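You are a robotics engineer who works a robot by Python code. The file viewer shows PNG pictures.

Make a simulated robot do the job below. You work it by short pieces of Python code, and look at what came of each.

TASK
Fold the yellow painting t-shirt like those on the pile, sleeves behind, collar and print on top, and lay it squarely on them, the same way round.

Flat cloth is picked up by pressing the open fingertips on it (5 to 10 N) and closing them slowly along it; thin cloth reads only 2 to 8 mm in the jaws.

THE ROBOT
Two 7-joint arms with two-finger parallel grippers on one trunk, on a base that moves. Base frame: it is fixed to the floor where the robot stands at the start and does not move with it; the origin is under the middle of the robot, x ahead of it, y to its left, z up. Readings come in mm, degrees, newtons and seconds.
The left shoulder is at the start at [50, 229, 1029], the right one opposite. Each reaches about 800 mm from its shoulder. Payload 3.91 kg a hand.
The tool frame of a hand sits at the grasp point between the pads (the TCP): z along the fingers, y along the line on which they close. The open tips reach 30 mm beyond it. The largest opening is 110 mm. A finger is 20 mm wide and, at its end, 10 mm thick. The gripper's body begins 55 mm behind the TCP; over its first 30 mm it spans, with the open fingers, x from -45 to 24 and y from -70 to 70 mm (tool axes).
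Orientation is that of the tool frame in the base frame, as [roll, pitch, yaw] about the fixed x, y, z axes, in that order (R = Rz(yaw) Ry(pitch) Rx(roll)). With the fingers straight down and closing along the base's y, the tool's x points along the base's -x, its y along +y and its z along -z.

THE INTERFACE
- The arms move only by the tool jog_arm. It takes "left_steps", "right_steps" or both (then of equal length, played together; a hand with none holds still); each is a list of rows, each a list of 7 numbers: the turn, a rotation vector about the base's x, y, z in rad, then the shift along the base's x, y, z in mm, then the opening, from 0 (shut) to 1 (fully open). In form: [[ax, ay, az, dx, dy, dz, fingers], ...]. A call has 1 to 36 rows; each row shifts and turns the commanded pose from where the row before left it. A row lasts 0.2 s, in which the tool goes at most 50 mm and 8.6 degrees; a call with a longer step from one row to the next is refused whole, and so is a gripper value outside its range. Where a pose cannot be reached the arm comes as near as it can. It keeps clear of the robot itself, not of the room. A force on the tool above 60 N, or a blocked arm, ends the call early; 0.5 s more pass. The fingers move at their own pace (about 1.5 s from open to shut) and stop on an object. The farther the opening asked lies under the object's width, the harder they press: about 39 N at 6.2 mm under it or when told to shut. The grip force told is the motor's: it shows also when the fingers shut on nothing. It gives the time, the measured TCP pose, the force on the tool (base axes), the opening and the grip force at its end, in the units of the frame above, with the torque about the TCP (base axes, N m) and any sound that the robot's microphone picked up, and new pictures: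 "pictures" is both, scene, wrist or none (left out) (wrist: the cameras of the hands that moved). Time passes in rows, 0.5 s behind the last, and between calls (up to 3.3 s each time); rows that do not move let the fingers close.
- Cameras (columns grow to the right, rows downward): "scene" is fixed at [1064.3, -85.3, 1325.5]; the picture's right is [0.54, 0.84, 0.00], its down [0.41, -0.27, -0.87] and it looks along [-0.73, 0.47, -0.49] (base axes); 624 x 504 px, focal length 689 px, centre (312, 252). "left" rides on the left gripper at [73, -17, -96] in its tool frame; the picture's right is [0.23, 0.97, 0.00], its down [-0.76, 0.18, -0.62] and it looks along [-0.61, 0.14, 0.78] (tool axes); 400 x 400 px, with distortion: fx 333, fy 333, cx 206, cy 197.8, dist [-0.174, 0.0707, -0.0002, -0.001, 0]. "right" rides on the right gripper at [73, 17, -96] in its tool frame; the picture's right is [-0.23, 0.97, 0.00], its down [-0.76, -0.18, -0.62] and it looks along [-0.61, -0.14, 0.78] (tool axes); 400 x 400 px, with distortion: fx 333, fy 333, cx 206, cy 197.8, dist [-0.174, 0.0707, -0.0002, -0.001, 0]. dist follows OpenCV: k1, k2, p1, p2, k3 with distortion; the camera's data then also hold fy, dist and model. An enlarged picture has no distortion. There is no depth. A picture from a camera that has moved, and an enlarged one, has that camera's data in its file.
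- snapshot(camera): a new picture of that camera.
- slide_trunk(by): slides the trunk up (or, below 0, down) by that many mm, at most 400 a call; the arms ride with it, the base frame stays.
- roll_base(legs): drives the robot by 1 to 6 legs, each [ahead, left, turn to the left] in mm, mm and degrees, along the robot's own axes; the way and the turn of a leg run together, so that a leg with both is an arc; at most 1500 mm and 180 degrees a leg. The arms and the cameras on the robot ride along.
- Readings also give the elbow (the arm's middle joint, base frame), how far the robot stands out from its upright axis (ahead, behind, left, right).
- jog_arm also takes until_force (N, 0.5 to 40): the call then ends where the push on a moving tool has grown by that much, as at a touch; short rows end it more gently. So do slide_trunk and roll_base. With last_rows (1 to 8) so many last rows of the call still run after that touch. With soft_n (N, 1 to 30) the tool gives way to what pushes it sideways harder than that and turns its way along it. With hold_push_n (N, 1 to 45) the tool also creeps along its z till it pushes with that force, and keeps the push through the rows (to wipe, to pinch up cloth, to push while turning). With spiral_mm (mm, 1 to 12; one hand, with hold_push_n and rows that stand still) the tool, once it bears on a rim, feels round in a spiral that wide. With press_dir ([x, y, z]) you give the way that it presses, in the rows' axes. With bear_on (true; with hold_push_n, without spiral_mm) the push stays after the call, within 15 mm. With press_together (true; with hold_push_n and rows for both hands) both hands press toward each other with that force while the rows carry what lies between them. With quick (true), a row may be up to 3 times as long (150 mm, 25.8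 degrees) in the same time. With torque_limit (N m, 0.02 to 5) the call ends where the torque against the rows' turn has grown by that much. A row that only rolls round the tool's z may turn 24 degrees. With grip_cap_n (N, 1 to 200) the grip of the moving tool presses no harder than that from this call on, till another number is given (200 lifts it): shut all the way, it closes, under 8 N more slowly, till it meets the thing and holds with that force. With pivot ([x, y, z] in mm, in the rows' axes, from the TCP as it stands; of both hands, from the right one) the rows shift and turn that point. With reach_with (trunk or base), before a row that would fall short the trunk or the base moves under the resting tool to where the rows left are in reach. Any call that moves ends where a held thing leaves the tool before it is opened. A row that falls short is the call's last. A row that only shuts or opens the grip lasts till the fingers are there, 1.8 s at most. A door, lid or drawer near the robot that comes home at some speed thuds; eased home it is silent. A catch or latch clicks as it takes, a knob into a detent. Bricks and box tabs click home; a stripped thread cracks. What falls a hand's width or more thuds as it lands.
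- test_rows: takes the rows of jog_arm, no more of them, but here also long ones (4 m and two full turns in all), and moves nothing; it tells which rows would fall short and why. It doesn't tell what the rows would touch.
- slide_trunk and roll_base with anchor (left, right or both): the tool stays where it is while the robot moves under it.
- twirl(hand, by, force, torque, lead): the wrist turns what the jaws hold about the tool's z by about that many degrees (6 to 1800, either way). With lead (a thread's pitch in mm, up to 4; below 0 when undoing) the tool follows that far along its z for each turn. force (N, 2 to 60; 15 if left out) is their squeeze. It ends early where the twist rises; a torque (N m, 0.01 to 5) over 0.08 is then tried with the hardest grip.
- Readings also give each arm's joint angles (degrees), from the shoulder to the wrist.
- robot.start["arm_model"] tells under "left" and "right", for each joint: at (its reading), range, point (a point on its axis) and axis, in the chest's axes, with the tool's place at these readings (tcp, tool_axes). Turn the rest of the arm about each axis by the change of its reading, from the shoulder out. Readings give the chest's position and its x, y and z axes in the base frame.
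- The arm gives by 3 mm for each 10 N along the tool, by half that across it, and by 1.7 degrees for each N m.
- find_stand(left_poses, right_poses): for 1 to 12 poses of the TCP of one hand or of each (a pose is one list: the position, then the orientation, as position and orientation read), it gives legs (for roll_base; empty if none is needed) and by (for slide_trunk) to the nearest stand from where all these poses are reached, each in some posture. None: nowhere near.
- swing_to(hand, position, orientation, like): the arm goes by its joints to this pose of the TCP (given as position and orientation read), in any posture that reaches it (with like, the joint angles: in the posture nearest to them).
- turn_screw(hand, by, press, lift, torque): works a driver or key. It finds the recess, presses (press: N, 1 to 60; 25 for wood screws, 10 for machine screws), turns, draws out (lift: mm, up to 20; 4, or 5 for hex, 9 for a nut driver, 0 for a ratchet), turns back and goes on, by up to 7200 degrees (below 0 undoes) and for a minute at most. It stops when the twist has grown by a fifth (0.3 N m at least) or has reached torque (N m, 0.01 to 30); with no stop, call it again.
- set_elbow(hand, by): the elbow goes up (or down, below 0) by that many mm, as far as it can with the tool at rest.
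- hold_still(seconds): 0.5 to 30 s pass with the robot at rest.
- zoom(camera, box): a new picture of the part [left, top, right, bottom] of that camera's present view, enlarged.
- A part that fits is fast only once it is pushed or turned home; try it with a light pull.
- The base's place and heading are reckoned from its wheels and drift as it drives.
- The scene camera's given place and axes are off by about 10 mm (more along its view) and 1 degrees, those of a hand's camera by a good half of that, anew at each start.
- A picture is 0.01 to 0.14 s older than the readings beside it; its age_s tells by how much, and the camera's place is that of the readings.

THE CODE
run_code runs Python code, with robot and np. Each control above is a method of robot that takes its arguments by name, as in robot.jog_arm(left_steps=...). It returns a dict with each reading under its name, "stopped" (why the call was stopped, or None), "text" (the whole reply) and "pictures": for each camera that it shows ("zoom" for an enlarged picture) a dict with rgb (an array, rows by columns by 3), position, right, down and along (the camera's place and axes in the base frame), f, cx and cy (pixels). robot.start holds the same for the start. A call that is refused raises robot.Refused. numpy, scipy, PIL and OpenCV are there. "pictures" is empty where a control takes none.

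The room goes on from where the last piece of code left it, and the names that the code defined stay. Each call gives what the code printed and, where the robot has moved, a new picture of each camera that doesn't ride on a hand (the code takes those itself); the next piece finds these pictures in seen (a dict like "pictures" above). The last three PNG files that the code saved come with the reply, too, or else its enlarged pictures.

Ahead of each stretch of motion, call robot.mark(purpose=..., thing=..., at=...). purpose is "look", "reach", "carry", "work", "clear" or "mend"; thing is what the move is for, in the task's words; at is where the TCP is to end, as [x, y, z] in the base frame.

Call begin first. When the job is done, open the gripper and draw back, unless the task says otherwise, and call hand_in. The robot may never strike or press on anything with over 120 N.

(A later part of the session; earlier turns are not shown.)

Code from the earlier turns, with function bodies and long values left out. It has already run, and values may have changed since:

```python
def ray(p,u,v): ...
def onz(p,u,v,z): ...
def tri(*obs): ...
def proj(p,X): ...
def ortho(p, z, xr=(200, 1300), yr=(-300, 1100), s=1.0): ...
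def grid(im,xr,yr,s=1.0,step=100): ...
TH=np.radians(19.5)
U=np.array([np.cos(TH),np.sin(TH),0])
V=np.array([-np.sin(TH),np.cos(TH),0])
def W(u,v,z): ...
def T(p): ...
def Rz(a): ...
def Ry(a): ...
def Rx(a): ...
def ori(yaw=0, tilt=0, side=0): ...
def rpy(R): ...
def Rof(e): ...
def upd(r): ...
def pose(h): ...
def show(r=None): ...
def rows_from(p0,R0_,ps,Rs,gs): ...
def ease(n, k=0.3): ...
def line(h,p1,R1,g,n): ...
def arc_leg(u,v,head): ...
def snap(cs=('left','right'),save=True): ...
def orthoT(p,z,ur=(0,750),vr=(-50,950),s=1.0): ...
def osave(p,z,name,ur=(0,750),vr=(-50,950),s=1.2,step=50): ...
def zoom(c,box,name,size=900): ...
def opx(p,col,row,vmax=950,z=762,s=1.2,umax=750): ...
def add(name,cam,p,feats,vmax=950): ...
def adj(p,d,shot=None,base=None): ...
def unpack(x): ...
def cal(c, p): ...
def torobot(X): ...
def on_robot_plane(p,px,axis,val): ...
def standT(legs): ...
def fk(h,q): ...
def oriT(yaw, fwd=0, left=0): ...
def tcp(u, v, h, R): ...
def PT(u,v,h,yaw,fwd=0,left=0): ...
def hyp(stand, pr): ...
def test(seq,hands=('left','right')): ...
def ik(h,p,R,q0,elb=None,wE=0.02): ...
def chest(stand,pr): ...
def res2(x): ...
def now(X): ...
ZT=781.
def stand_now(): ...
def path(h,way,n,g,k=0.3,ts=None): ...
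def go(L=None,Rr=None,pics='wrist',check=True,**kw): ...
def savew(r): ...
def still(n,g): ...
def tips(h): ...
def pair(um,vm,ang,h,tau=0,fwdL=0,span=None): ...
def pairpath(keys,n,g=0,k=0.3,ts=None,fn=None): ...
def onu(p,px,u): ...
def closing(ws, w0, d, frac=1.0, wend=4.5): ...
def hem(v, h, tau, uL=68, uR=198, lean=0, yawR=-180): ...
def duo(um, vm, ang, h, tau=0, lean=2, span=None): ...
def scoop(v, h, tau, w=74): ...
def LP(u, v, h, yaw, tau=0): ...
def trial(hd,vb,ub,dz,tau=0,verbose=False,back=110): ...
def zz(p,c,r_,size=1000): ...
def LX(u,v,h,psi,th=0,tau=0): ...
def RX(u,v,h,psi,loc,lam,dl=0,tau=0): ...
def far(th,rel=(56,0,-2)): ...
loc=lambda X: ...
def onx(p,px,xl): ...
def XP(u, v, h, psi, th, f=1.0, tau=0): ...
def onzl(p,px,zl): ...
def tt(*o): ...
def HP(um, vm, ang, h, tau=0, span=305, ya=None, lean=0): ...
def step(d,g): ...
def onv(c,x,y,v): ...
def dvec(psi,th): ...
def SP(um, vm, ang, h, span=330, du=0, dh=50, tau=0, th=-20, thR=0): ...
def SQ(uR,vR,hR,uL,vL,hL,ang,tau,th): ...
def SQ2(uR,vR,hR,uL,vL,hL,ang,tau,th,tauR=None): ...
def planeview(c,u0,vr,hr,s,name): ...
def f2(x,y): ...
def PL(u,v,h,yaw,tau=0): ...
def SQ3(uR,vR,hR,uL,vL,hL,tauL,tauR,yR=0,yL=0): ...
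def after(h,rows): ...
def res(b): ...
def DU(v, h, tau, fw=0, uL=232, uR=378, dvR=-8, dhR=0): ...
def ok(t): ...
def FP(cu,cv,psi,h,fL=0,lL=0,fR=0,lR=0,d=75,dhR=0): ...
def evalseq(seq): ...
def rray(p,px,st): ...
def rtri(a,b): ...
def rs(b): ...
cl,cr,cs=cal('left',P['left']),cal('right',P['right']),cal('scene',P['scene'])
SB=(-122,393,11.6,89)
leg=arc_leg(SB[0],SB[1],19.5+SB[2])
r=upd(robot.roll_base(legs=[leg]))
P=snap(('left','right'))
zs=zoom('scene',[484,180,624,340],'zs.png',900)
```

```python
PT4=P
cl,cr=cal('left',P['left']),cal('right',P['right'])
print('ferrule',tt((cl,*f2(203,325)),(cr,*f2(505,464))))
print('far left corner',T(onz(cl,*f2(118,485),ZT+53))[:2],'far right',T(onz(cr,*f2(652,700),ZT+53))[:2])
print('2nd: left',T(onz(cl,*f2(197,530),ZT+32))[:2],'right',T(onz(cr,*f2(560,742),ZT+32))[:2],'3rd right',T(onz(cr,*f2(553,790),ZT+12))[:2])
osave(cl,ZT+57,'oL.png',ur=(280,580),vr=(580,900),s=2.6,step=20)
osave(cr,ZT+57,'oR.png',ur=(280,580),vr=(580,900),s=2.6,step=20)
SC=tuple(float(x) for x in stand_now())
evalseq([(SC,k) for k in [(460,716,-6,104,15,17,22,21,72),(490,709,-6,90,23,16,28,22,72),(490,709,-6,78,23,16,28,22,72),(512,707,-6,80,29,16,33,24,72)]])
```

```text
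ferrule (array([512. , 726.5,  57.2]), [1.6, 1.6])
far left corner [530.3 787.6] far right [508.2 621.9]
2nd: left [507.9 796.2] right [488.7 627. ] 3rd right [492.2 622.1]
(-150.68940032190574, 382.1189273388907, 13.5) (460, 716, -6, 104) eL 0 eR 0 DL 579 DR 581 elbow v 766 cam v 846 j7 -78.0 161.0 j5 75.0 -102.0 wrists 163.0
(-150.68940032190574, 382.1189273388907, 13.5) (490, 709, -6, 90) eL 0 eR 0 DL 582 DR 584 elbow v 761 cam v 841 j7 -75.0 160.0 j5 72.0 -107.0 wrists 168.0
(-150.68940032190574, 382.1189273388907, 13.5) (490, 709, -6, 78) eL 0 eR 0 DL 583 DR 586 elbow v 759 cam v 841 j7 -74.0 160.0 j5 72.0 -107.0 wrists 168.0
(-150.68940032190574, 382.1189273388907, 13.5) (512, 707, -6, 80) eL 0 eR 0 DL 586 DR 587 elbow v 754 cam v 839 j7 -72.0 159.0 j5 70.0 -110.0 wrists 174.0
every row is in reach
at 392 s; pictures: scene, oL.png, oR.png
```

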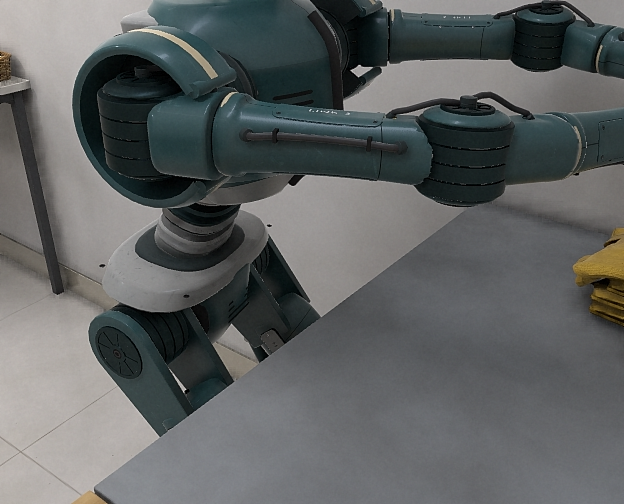

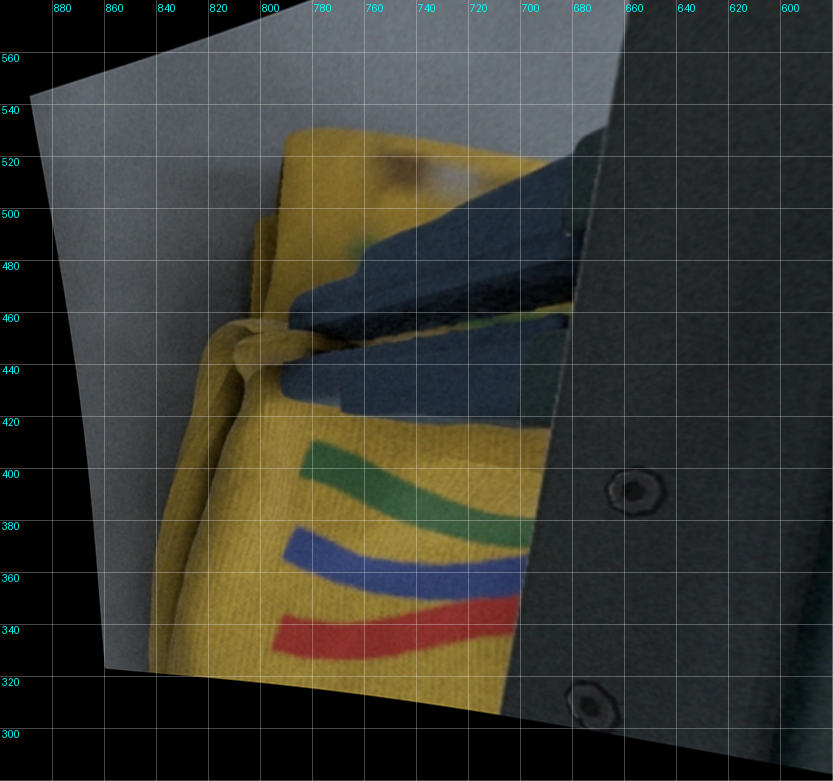

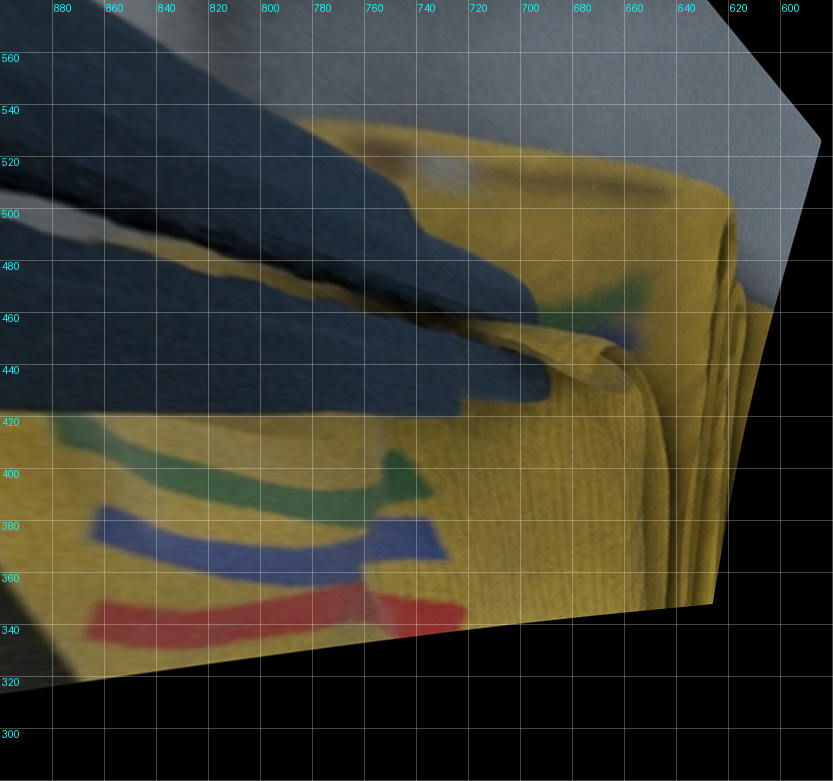

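```python
SC=tuple(float(x) for x in stand_now())
print(tips('left'),tips('right'),SC)
# present pose as a key
def keynow():
    a,b=tips('left'),tips('right');c=(a+b)/2;dv=a-b;psi=np.degrees(np.arctan2(-dv[0],dv[1]));o=[]
    for h in('left','right'):
        z=Rz(-np.degrees(TH))@pose(h)[1][:,2];o+=[np.degrees(np.arctan2(z[0],-z[2])),np.degrees(np.arcsin(z[1]))]
    return (c[0],c[1],psi,c[2],*o,np.linalg.norm(dv[:2])/2)
k0=keynow();print(np.round(k0,1))
K3=[k0,(458,712,-5.8,107,14,16,22,20,72),(483,705.5,-5.6,94,21,15,26,21,72)]
evalseq([(SC,k) for k in K3[1:]])
robot.mark(purpose='carry',thing='yellow painting t-shirt',at=[float(x) for x in FP(*K3[-1])[0][0]])
L,R_=pairpath(K3,9,0,fn=FP)
r=go(L,R_,pics=None)
P=snap(('left','right'))
print(tips('left'),tips('right'))
zs=zoom('scene',[484,180,624,340],'zs.png',900)
```

```text
[434.5 793.2 108.1] [419.1 650.2 107.2] (-150.68940032190574, 382.1189273388907, 13.5, 88.20000000000005)
[426.8 721.7  -6.1 107.6   7.   15.2  19.5  16.8  71.9]
(-150.68940032190574, 382.1189273388907, 13.5) (458, 712, -5.8, 107) eL 0 eR 0 DL 580 DR 578 elbow v 765 cam v 844 j7 -79.0 162.0 j5 76.0 -103.0 wrists 164.0
(-150.68940032190574, 382.1189273388907, 13.5) (483, 705.5, -5.6, 94) eL 0 eR 0 DL 580 DR 583 elbow v 763 cam v 840 j7 -75.0 159.0 j5 74.0 -105.0 wrists 168.0
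every row is in reach
left max step [8.3 2.2] start off [0.  0.  0.4]
right max step [8.9 1.3] start off [-0.   0.  -0.4]
stopped: None t 394.1
left T [479.7 769.  902.1] rpy [159.8 -16.  109.7] F [0.1, -0.2, 0.2] w 5.9 g 28.9 elbowT [ 119.3  768.1 1107.9] q [88.8, 19.5, -98.1, 46.2, 74.0, -67.5, -74.1]
right T [464.  623.4 900.1] rpy [-154.4   21.3  -66.2] F [0.5, 1.5, 0.0] w 4.5 g 24.6 elbowT [ 236.5  296.9 1093. ] q [85.8, -6.9, -95.5, 43.3, -104.1, 53.7, 159.9]
base [247.4, 311.9, 33.0] [-150.7  382.1    0. ] chest [250.1, 313.3, 1117.4] out [730.0, 300.0, 380.0, 300.0]
["left joints allow a turn about the tool's z of: [100.0, -250.0]", "right joints allow a turn about the tool's z of: [10.0, -330.0]", 'stops so far: 2']
[490.  776.8  94. ] [476.2 634.1  93.9]
at 394 s; pictures: scene, left.png, right.png, zs.png
```

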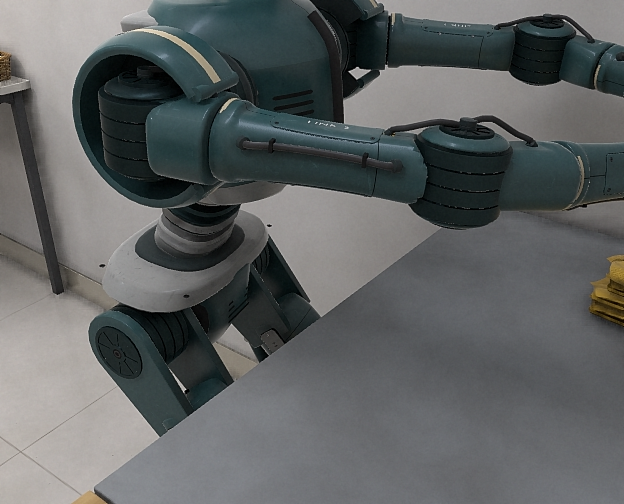

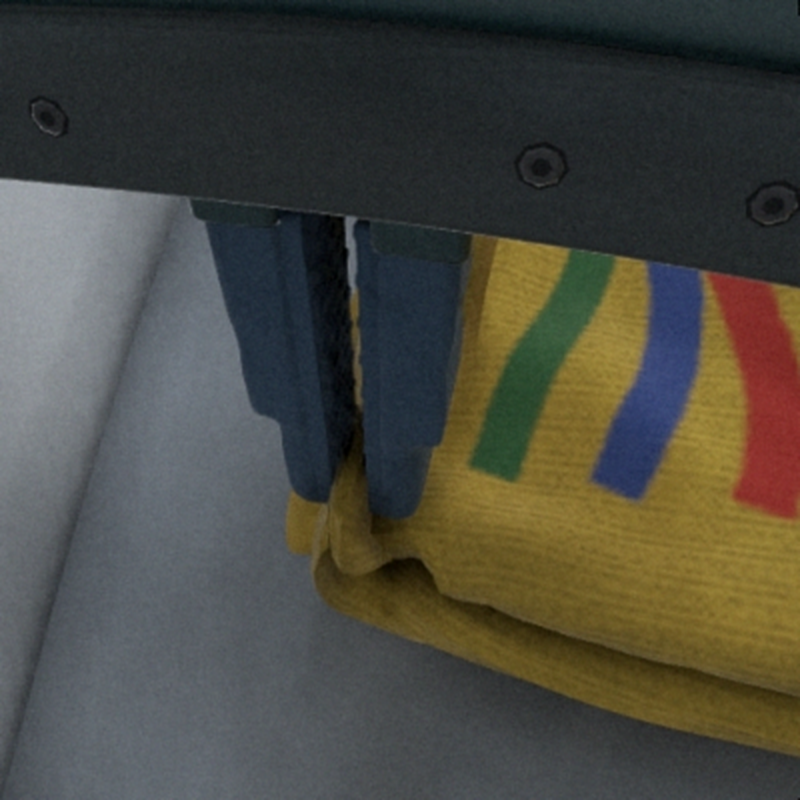

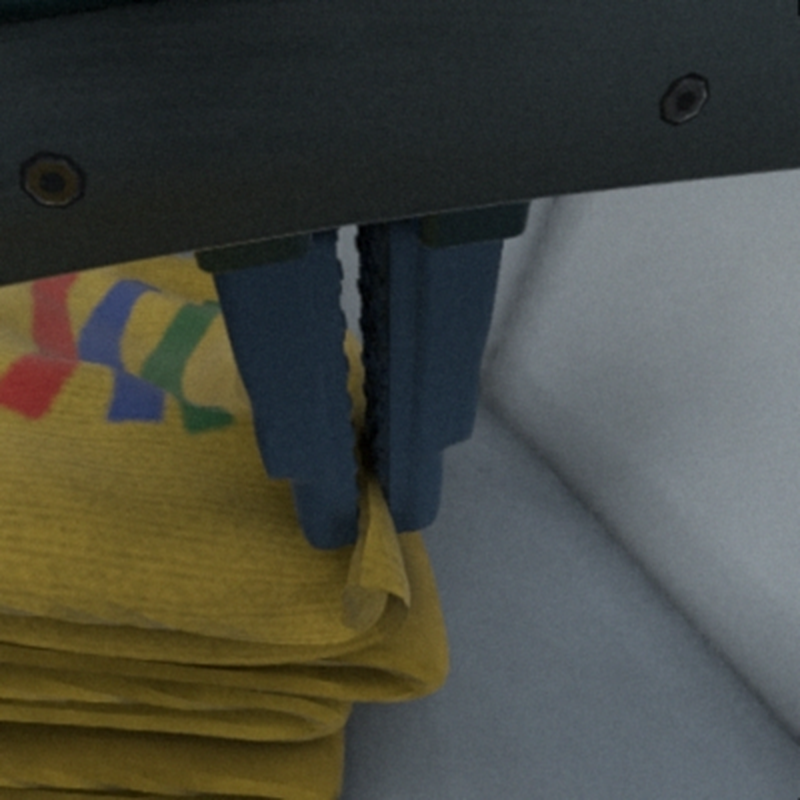

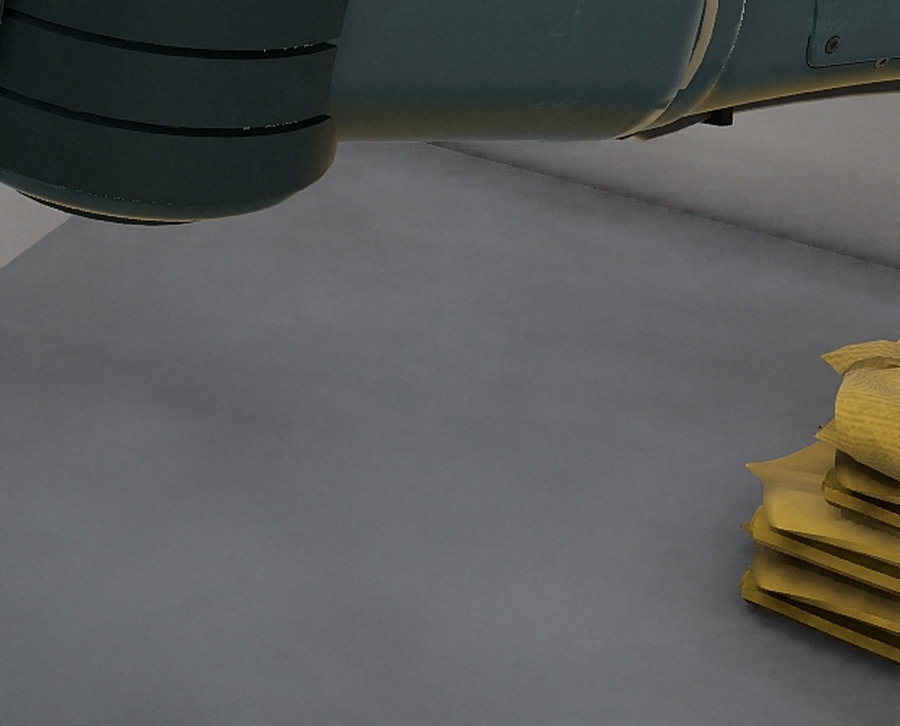

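```python
PT5=P
cl,cr=cal('left',P['left']),cal('right',P['right'])
print(T(cl['position']),T(cr['position']))
f=lambda c,q,h: T(onz(c,*f2(*q),ZT+h))[:2].round(1)
print('L: pile corner',f(cl,(288,545),53),'packet bottom edge',[f(cl,q,h) for q,h in [((325,603),80),((450,650),70),((600,702),64),((795,752),62)]],'top edge',[f(cl,q,h) for q,h in [((440,585),85),((600,643),78),((795,692),74)]])
print('R: pile corner',f(cr,(447,680),53),'pile top edge',[f(cr,q,h) for q,h in [((250,672),57),((100,655),57),((5,643),57)]],'packet bottom edge',[f(cr,q,h) for q,h in [((400,610),82),((300,662),66),((100,650),62),((5,640),62)]],'top edge',[f(cr,q,h) for q,h in [((300,645),74),((100,622),70),((5,612),70)]])
osave(cl,ZT+66,'oL.png',ur=(300,580),vr=(580,900),s=2.6,step=20)
osave(cr,ZT+62,'oR.png',ur=(300,580),vr=(580,900),s=2.6,step=20)
```

```text
[ 423.1  821.9 1003.4] [421.3 529.9 947.4]
L: pile corner [531.8 787.3] packet bottom edge [array([501.5, 806.4]), array([472.8, 813.7]), array([439.4, 821.9]), array([400.7, 828.4])] top edge [array([471.5, 801.1]), array([438.4, 810.3]), array([401.7, 817.3])]
R: pile corner [507.5 621.7] pile top edge [array([458.6, 622.6]), array([428.4, 626.8]), array([410.4, 629.2])] packet bottom edge [array([482.5, 616. ]), array([466.2, 617.3]), array([428.1, 623.6]), array([410.8, 625.4])] top edge [array([463.5, 614.5]), array([427.4, 623.1]), array([410.7, 624.6])]
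at 394 s; pictures: oL.png, oR.png
```

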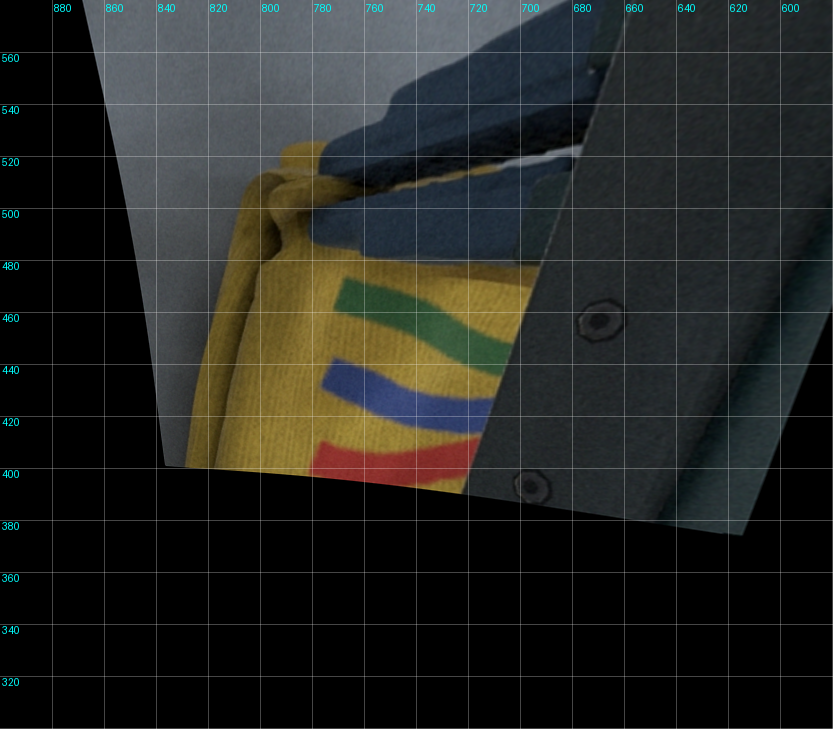

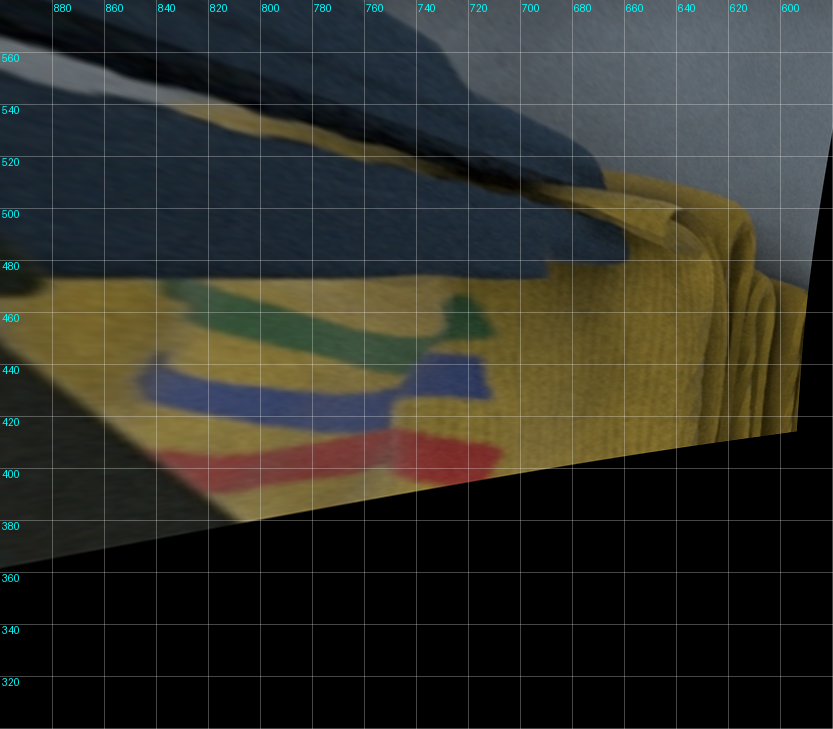

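```python
k0=keynow();print(np.round(k0,1))
K4=[k0,(485,700,-5.6,90,21.5,14,26.5,20.5,72),(486,699,-5.8,77,22,13,27,20,72)]
evalseq([(SC,k) for k in K4[1:]])
robot.mark(purpose='carry',thing='yellow painting t-shirt',at=[float(x) for x in FP(*K4[-1])[0][0]])
L,R_=pairpath(K4,6,0,fn=FP)
r=go(L,R_,pics=None)
P=snap(('left','right'))
print(tips('left'),tips('right'))
zs=zoom('scene',[554,230,624,330],'zs.png',600)
```

```text
[483.1 705.5  -5.5  94.   20.9  15.1  25.8  21.   71.7]
(-150.68940032190574, 382.1189273388907, 13.5) (485, 700, -5.6, 90) eL 0 eR 0 DL 580 DR 581 elbow v 762 cam v 837 j7 -75.0 160.0 j5 75.0 -106.0 wrists 170.0
(-150.68940032190574, 382.1189273388907, 13.5) (486, 699, -5.8, 77) eL 0 eR 0 DL 581 DR 582 elbow v 762 cam v 839 j7 -76.0 161.0 j5 75.0 -108.0 wrists 172.0
every row is in reach
left max step [4.6 0.7] start off [-0.   0.   0.1]
right max step [4.6 0.5] start off [-0.  -0.  -0.1]
stopped: None t 396.2
left T [481.7 763.6 888.4] rpy [158.4 -14.4 108.8] F [0.6, 0.2, 5.6] w 5.6 g 28.4 elbowT [ 117.9  769.9 1099. ] q [87.0, 19.9, -97.1, 46.7, 73.8, -64.6, -74.3]
right T [465.5 617.2 883.6] rpy [-153.1   20.5  -66.5] F [1.0, 0.9, 1.7] w 4.5 g 24.3 elbowT [ 237.4  293.5 1086.1] q [84.6, -6.3, -97.2, 44.4, -106.5, 52.2, 162.3]
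base [247.4, 311.9, 33.0] [-150.7  382.1    0. ] chest [249.8, 312.8, 1117.4] out [730.0, 300.0, 380.0, 300.0]
["left joints allow a turn about the tool's z of: [90.0, -250.0]", "right joints allow a turn about the tool's z of: [10.0, -330.0]", 'stops so far: 2']
[492.9 770.4  80.4] [478.4 627.5  77.5]
at 397 s; pictures: scene, left.png, right.png, zs.png
```

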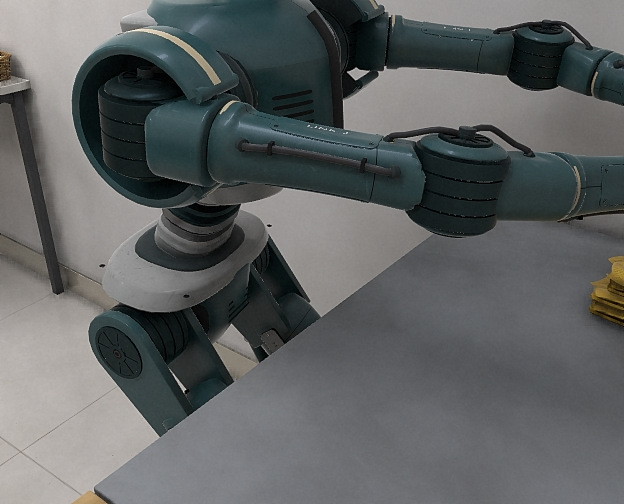

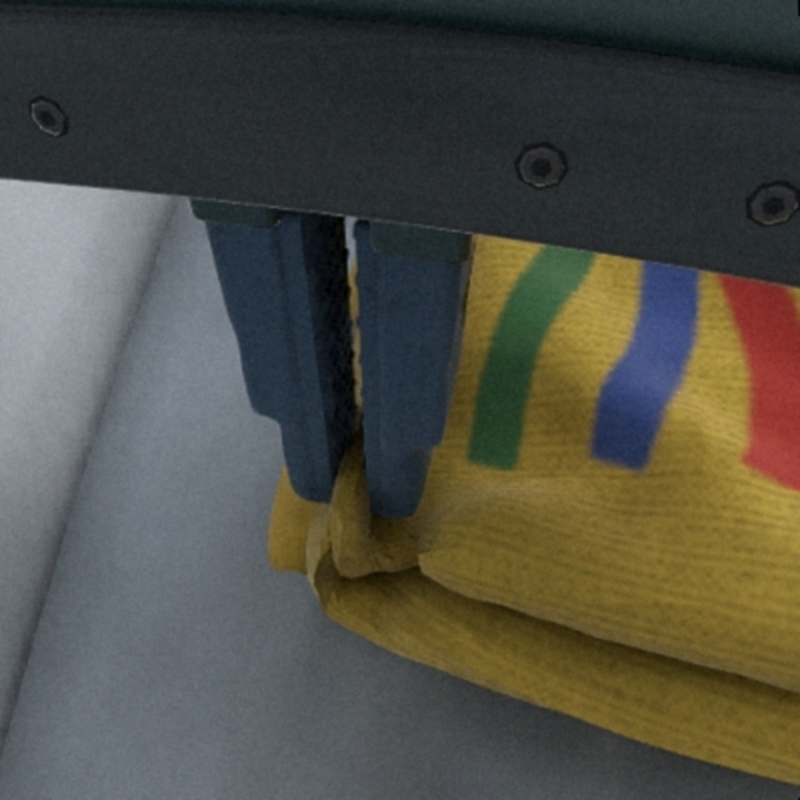

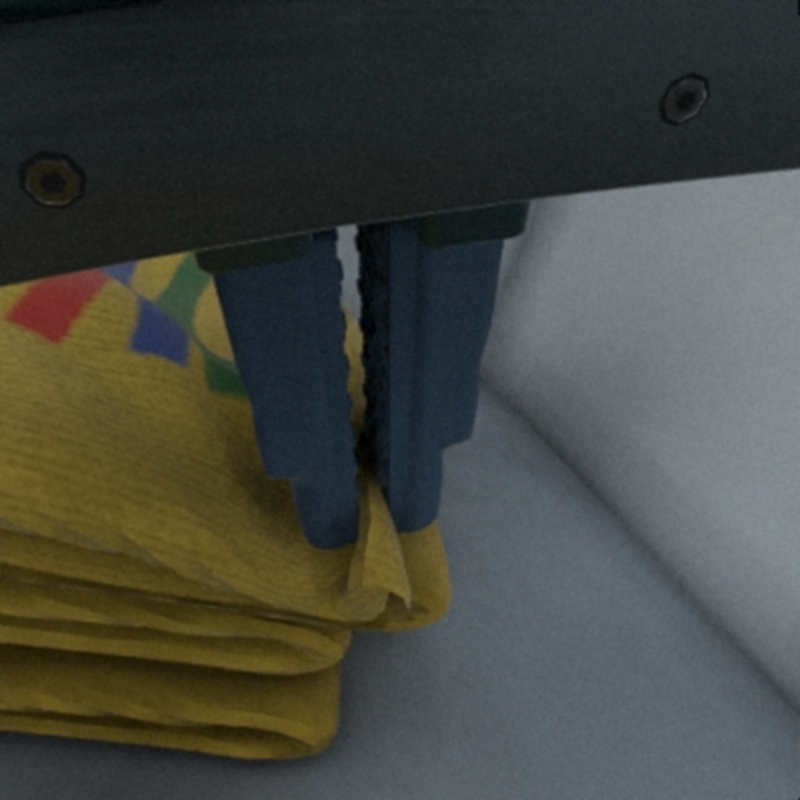

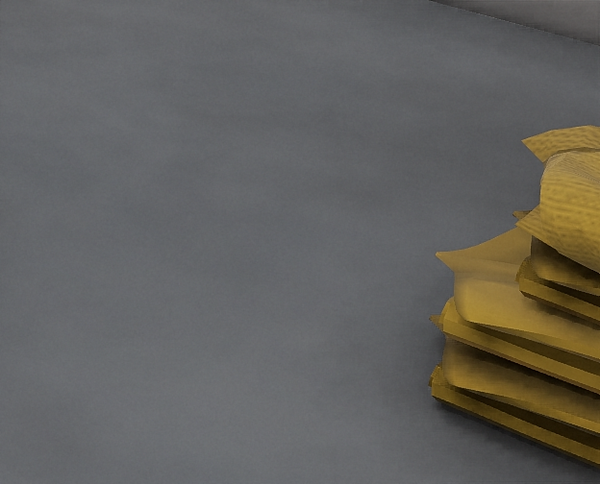

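```python
k0=keynow();print(np.round(k0,1))
K5=[k0,(502,697.4,-5.8,91,26,13,30.5,20.5,72)]
evalseq([(SC,k) for k in K5[1:]])
robot.mark(purpose='clear',thing='yellow painting t-shirt',at=[float(x) for x in FP(*K5[-1])[0][0]])
gs=[x/110 for x in (10,17,25,32,37,40)]
L,R_=pairpath(K5,6,gs,fn=FP)
r=go(L,R_,pics=None)
P=snap(('left','right'))
print(tips('left'),tips('right'))
```

```text
[485.6 698.9  -5.8  79.   22.4  13.1  27.2  20.1  71.8]
(-150.68940032190574, 382.1189273388907, 13.5) (502, 697.4, -5.8, 91) eL 0 eR 0 DL 582 DR 583 elbow v 760 cam v 837 j7 -75.0 161.0 j5 74.0 -110.0 wrists 173.0
every row is in reach
left max step [3.9 0.8] start off [ 0.  -0.   1.4]
right max step [4.3 0.7] start off [ 0.  -0.  -1.4]
stopped: None t 402.3
left T [495.9 762.3 895.2] rpy [155.  -14.  109.8] F [-0.5, 0.2, 0.9] w 40.2 g 0.0 elbowT [ 121.1  764.4 1099.2] q [86.9, 18.8, -96.3, 44.4, 72.8, -61.9, -74.1]
right T [481.1 615.2 895.8] rpy [-149.5   20.4  -65.1] F [0.9, 0.9, 0.3] w 39.9 g 0.0 elbowT [ 237.6  293.4 1090.8] q [85.5, -6.4, -97.6, 43.1, -108.1, 50.6, 161.7]
base [247.4, 311.9, 33.0] [-150.7  382.1    0. ] chest [250.1, 313.1, 1117.3] out [750.0, 300.0, 370.0, 300.0]
["left joints allow a turn about the tool's z of: [100.0, -250.0]", "right joints allow a turn about the tool's z of: [10.0, -330.0]", 'stops so far: 2']
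[508.5 768.9  87.8] [495.4 625.6  90.6]
at 402 s; pictures: scene, left.png, right.png
```

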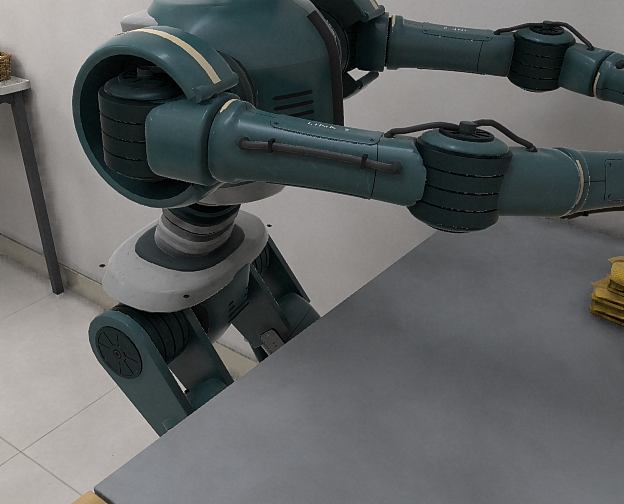

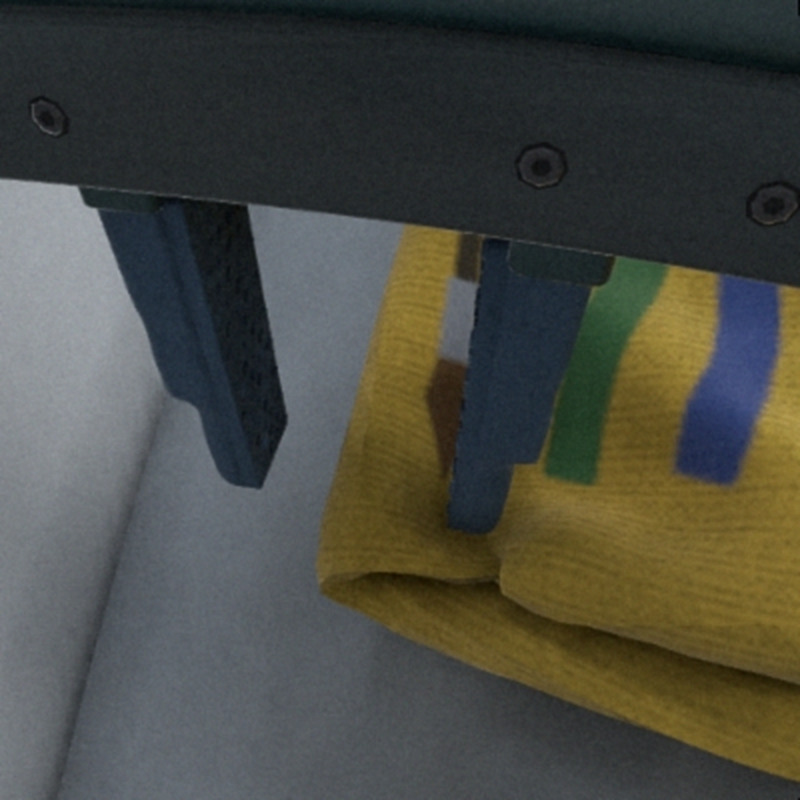

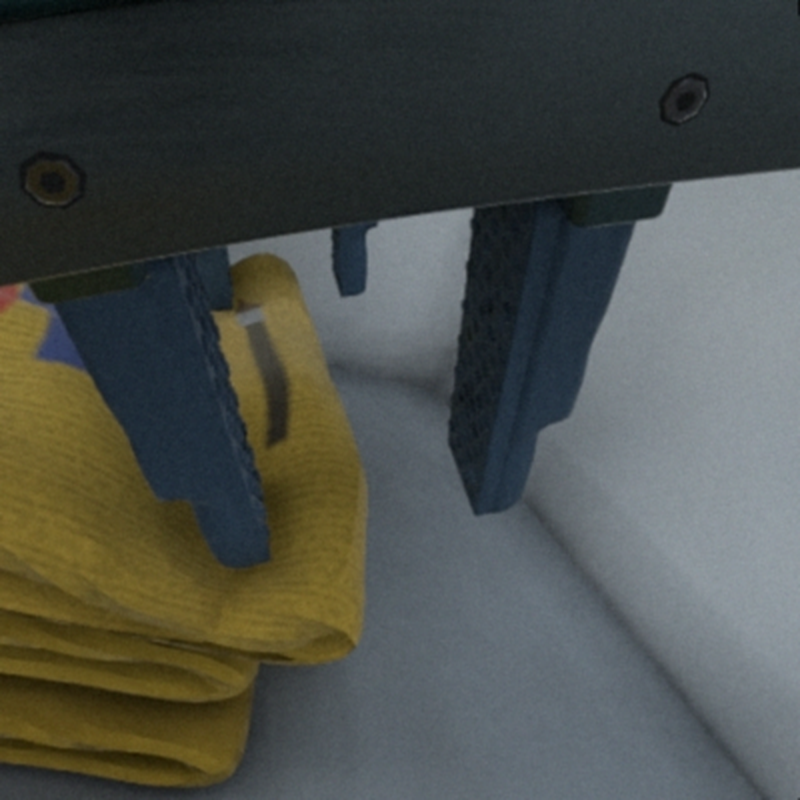

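```python
k0=keynow();print(np.round(k0,1))
K6=[k0,(494,697,-5.8,125,24,13,29,20,73),(405,682,-4,205,7,12,15,16,80)]
evalseq([(SC,k) for k in K6[1:]])
robot.mark(purpose='clear',thing='yellow painting t-shirt',at=[float(x) for x in FP(*K6[-1])[0][0]])
gs=[x/110 for x in (40,40,40,44,56,70,84,98,108,110)]
L,R_=pairpath(K6,10,gs,fn=FP)
r=go(L,R_,pics=None)
P=snap(('left','right'))
print(tips('left'),tips('right'))
zs=zoom('scene',[554,230,624,330],'zs.png',600)
```

```text
[502.  697.3  -5.3  89.2  25.6  12.8  30.6  20.3  72. ]
(-150.68940032190574, 382.1189273388907, 13.5) (494, 697, -5.8, 125) eL 0 eR 0 DL 579 DR 577 elbow v 765 cam v 838 j7 -76.0 161.0 j5 76.0 -109.0 wrists 174.0
(-150.68940032190574, 382.1189273388907, 13.5) (405, 682, -4, 205) eL 0 eR 0 DL 555 DR 545 elbow v 793 cam v 832 j7 -76.0 167.0 j5 84.0 -97.0 wrists 179.0
every row is in reach
left max step [21.3  3.5] start off [ 0.   0.  -1.4]
right max step [21.3  2.9] start off [ 0.  -0.   1.4]
stopped: None t 404.8
left T [ 407.8  756.4 1015.8] rpy [173.5 -12.4 107.1] F [0.4, 0.3, 0.2] w 109.9 g 0.1 elbowT [  95.9  795.6 1173. ] q [101.5, 25.9, -96.0, 58.6, 85.5, -91.8, -74.6]
right T [ 391.5  594.3 1013.6] rpy [-165.7   16.7  -70.6] F [0.6, 0.9, 0.0] w 109.5 g 0.0 elbowT [ 248.4  257.9 1160.9] q [98.1, 0.6, -88.6, 62.1, -93.5, 75.6, 168.1]
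base [247.4, 311.9, 33.0] [-150.7  382.1    0. ] chest [250.2, 313.2, 1117.3] out [690.0, 300.0, 410.0, 300.0]
["left joints allow a turn about the tool's z of: [90.0, -250.0]", "right joints allow a turn about the tool's z of: [0.0, -340.0]", 'stops so far: 2']
[411.4 762.6 205.7] [399.  602.6 204.8]
at 405 s; pictures: scene, left.png, right.png, zs.png
```

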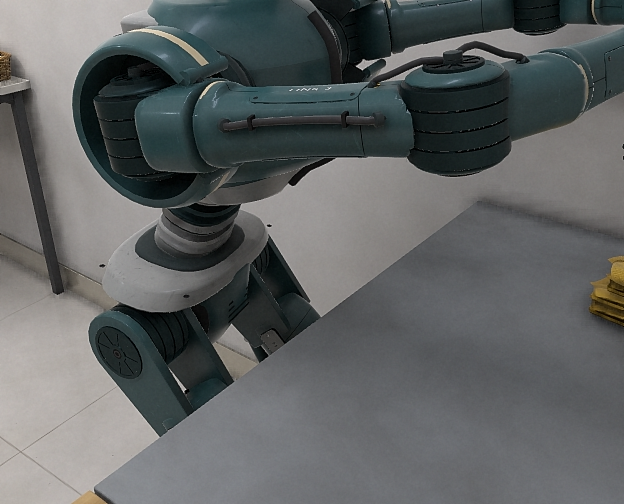

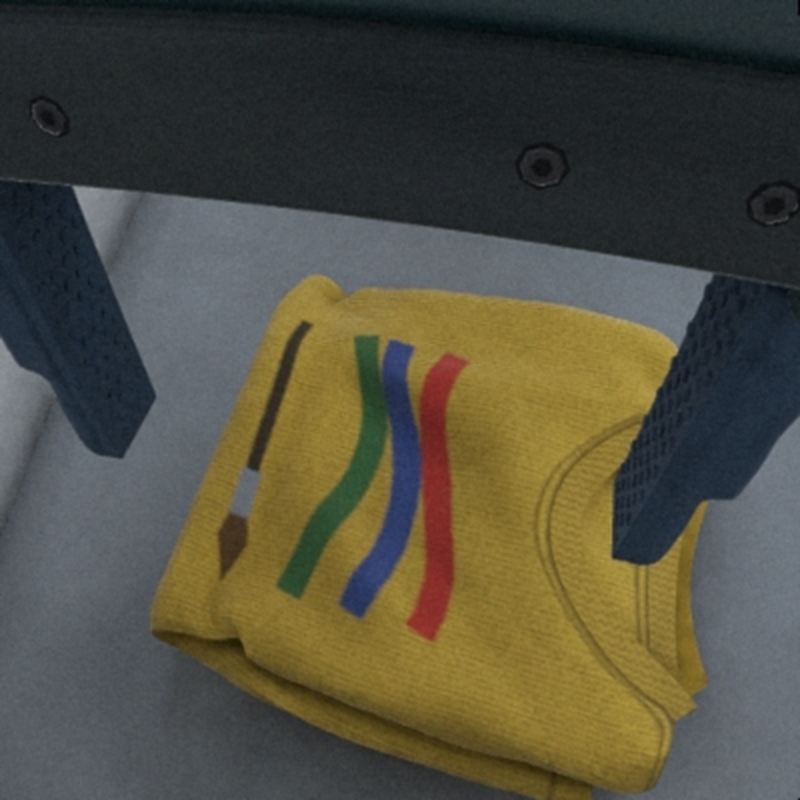

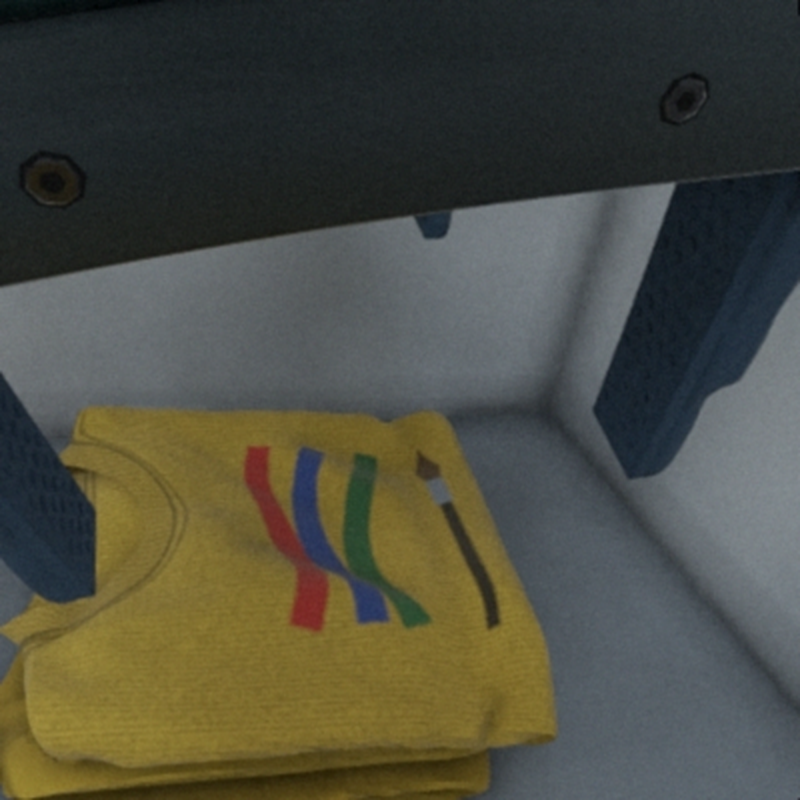

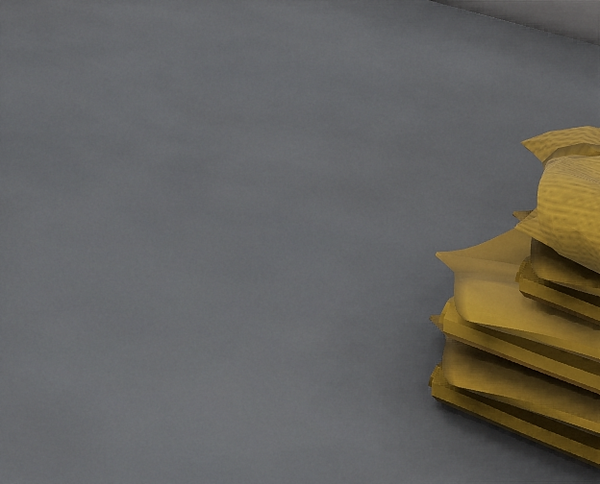

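```python
PT6=P
cl,cr=cal('left',P['left']),cal('right',P['right'])
for n,a,b in [('brush tip',(222,579),(420,453)),('brush end',(306,323),(493,627)),('ferrule',(251,469),(446,504)),('green L',(289,591),(365,456)),('green R',(366,336),(418,625)),('red L',(421,633),(259,447)),('red R',(456,357),(306,628)),('collar tip L',(696,707),(60,457)),('shoulder L',(655,790),(82,408)),('fold corner L',(152,630),(436,411)),('fold corner R',(312,276),(554,735))]:
    print(n,tt((cl,*f2(*a)),(cr,*f2(*b))))
osave(cl,ZT+80,'oL.png',ur=(250,570),vr=(570,890),s=2.8,step=20)
osave(cr,ZT+80,'oR.png',ur=(250,570),vr=(570,890),s=2.8,step=20)
zl=zoom('left',[30,0,340,280],'zl.png',1000)
```

```text
brush tip (array([496.6, 771.6,  81.9]), [1.8, 1.8])
brush end (array([482.8, 648. ,  89.1]), [1.2, 1.2])
ferrule (array([492.4, 723.6,  87.5]), [1.2, 1.2])
green L (array([465.8, 772.6,  81.6]), [1.2, 1.2])
green R (array([452.1, 654.3,  89.7]), [1.4, 1.4])
red L (array([409.9, 782.2,  83.9]), [1.3, 1.3])
red R (array([409.4, 662.1,  87.5]), [1.2, 1.2])
collar tip L (array([307.2, 797. ,  72.7]), [2.8, 2.8])
shoulder L (array([320.2, 826.8,  82. ]), [0.3, 0.3])
fold corner L (array([515.7, 798.2,  91.6]), [0.6, 0.6])
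fold corner R (array([494.2, 606.1,  71.8]), [2.0, 2.0])
at 405 s; pictures: oL.png, oR.png, zl.png
```

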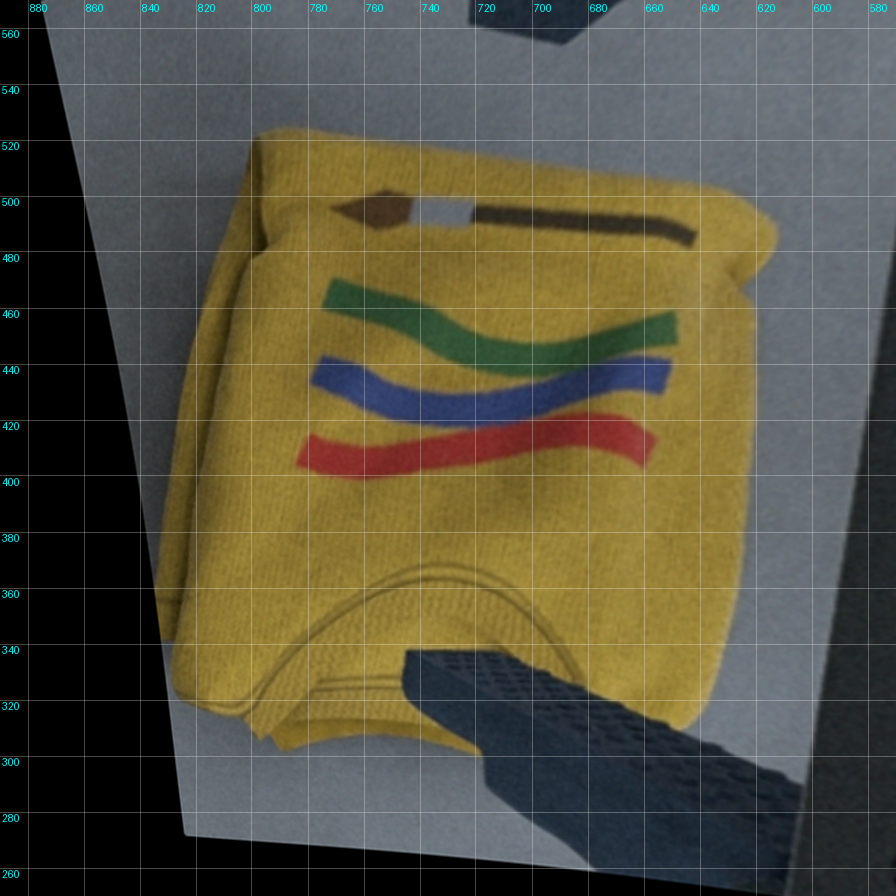

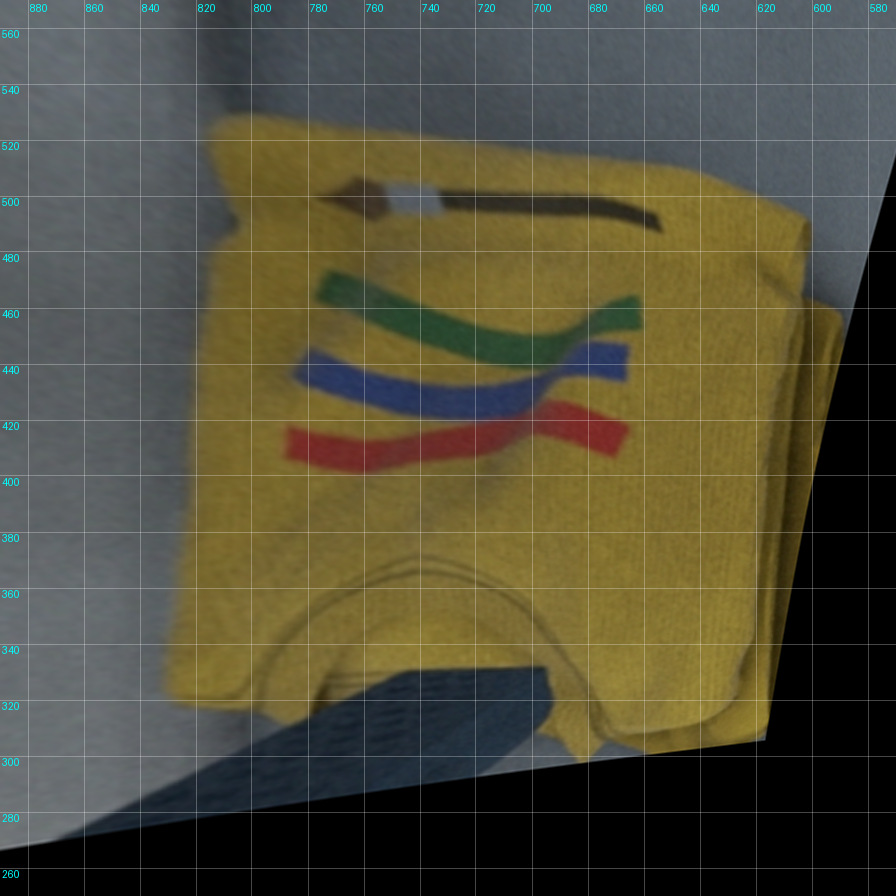

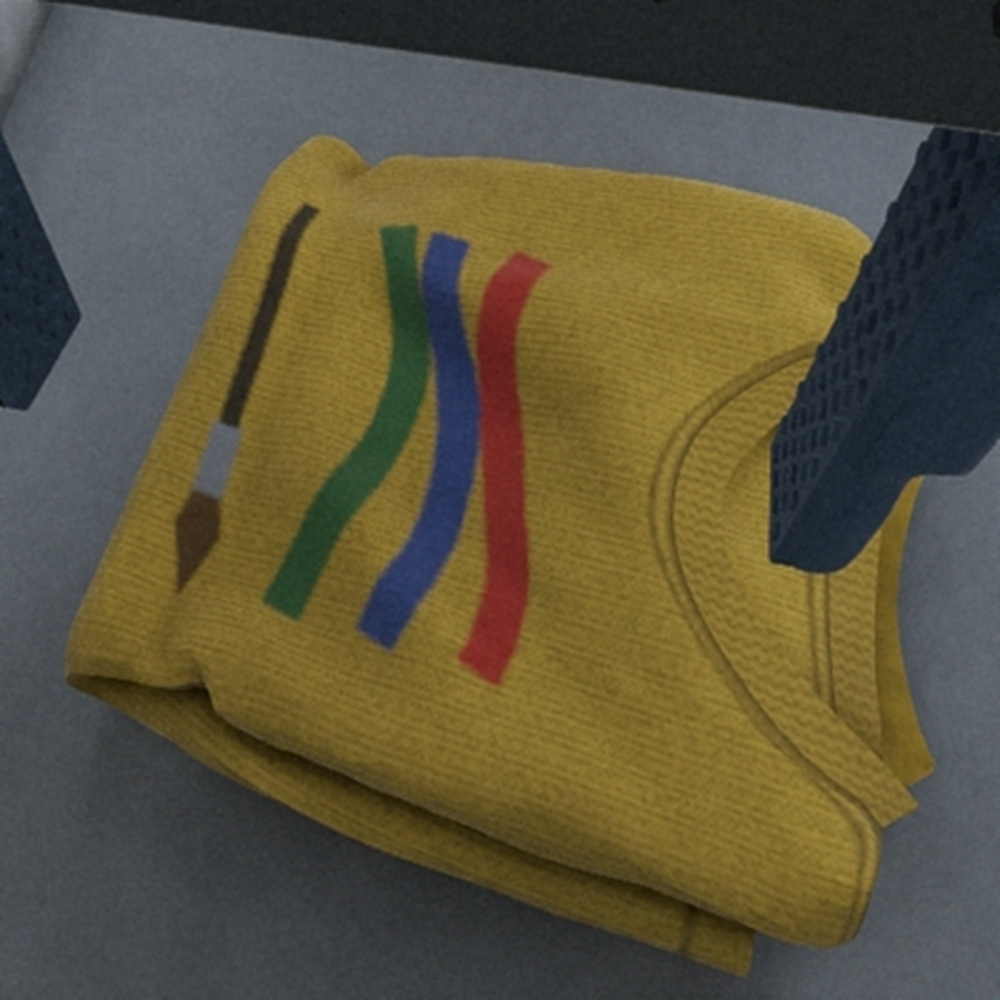

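```python
st=stand_now()
leg=arc_leg(st[0]-150,st[1]-15,19.5+st[2]);print(leg)
robot.mark(purpose='clear',thing='yellow painting t-shirt',at=[float(x) for x in pose('left')[0]-150*U-15*V])
r=upd(robot.roll_base(legs=[leg]));show(r)
print([l for l in r['text'].split('\n') if 'stop' in l or 'block' in l or 'sound' in l])
P=snap(('left','right'))
zs=zoom('scene',[554,230,624,330],'zs.png',600)
```

```text
[-149.3571685174901, 20.43125577242072, 0.0]
stopped: None t 406.4
left T [ 257.4  742.1 1015.6] rpy [173.4 -12.4 107.2] F [0.2, 0.1, -0.2] w 109.9 g 0.0 elbowT [ -54.2  780.9 1172. ] q [101.5, 25.9, -96.0, 58.5, 85.5, -91.8, -74.7]
right T [ 241.1  579.5 1013.6] rpy [-165.7   16.7  -70.5] F [0.8, 0.9, 0.5] w 109.5 g 0.1 elbowT [  98.9  242.9 1161.1] q [98.1, 0.7, -88.6, 62.1, -93.5, 75.5, 168.1]
base [112.8, 245.5, 32.9] [-299.7  364.5    0. ] chest [113.2, 249.4, 1117.2] out [700.0, 300.0, 410.0, 300.0]
['stops so far: 2']
at 406 s; pictures: scene, left.png, right.png, zs.png
```

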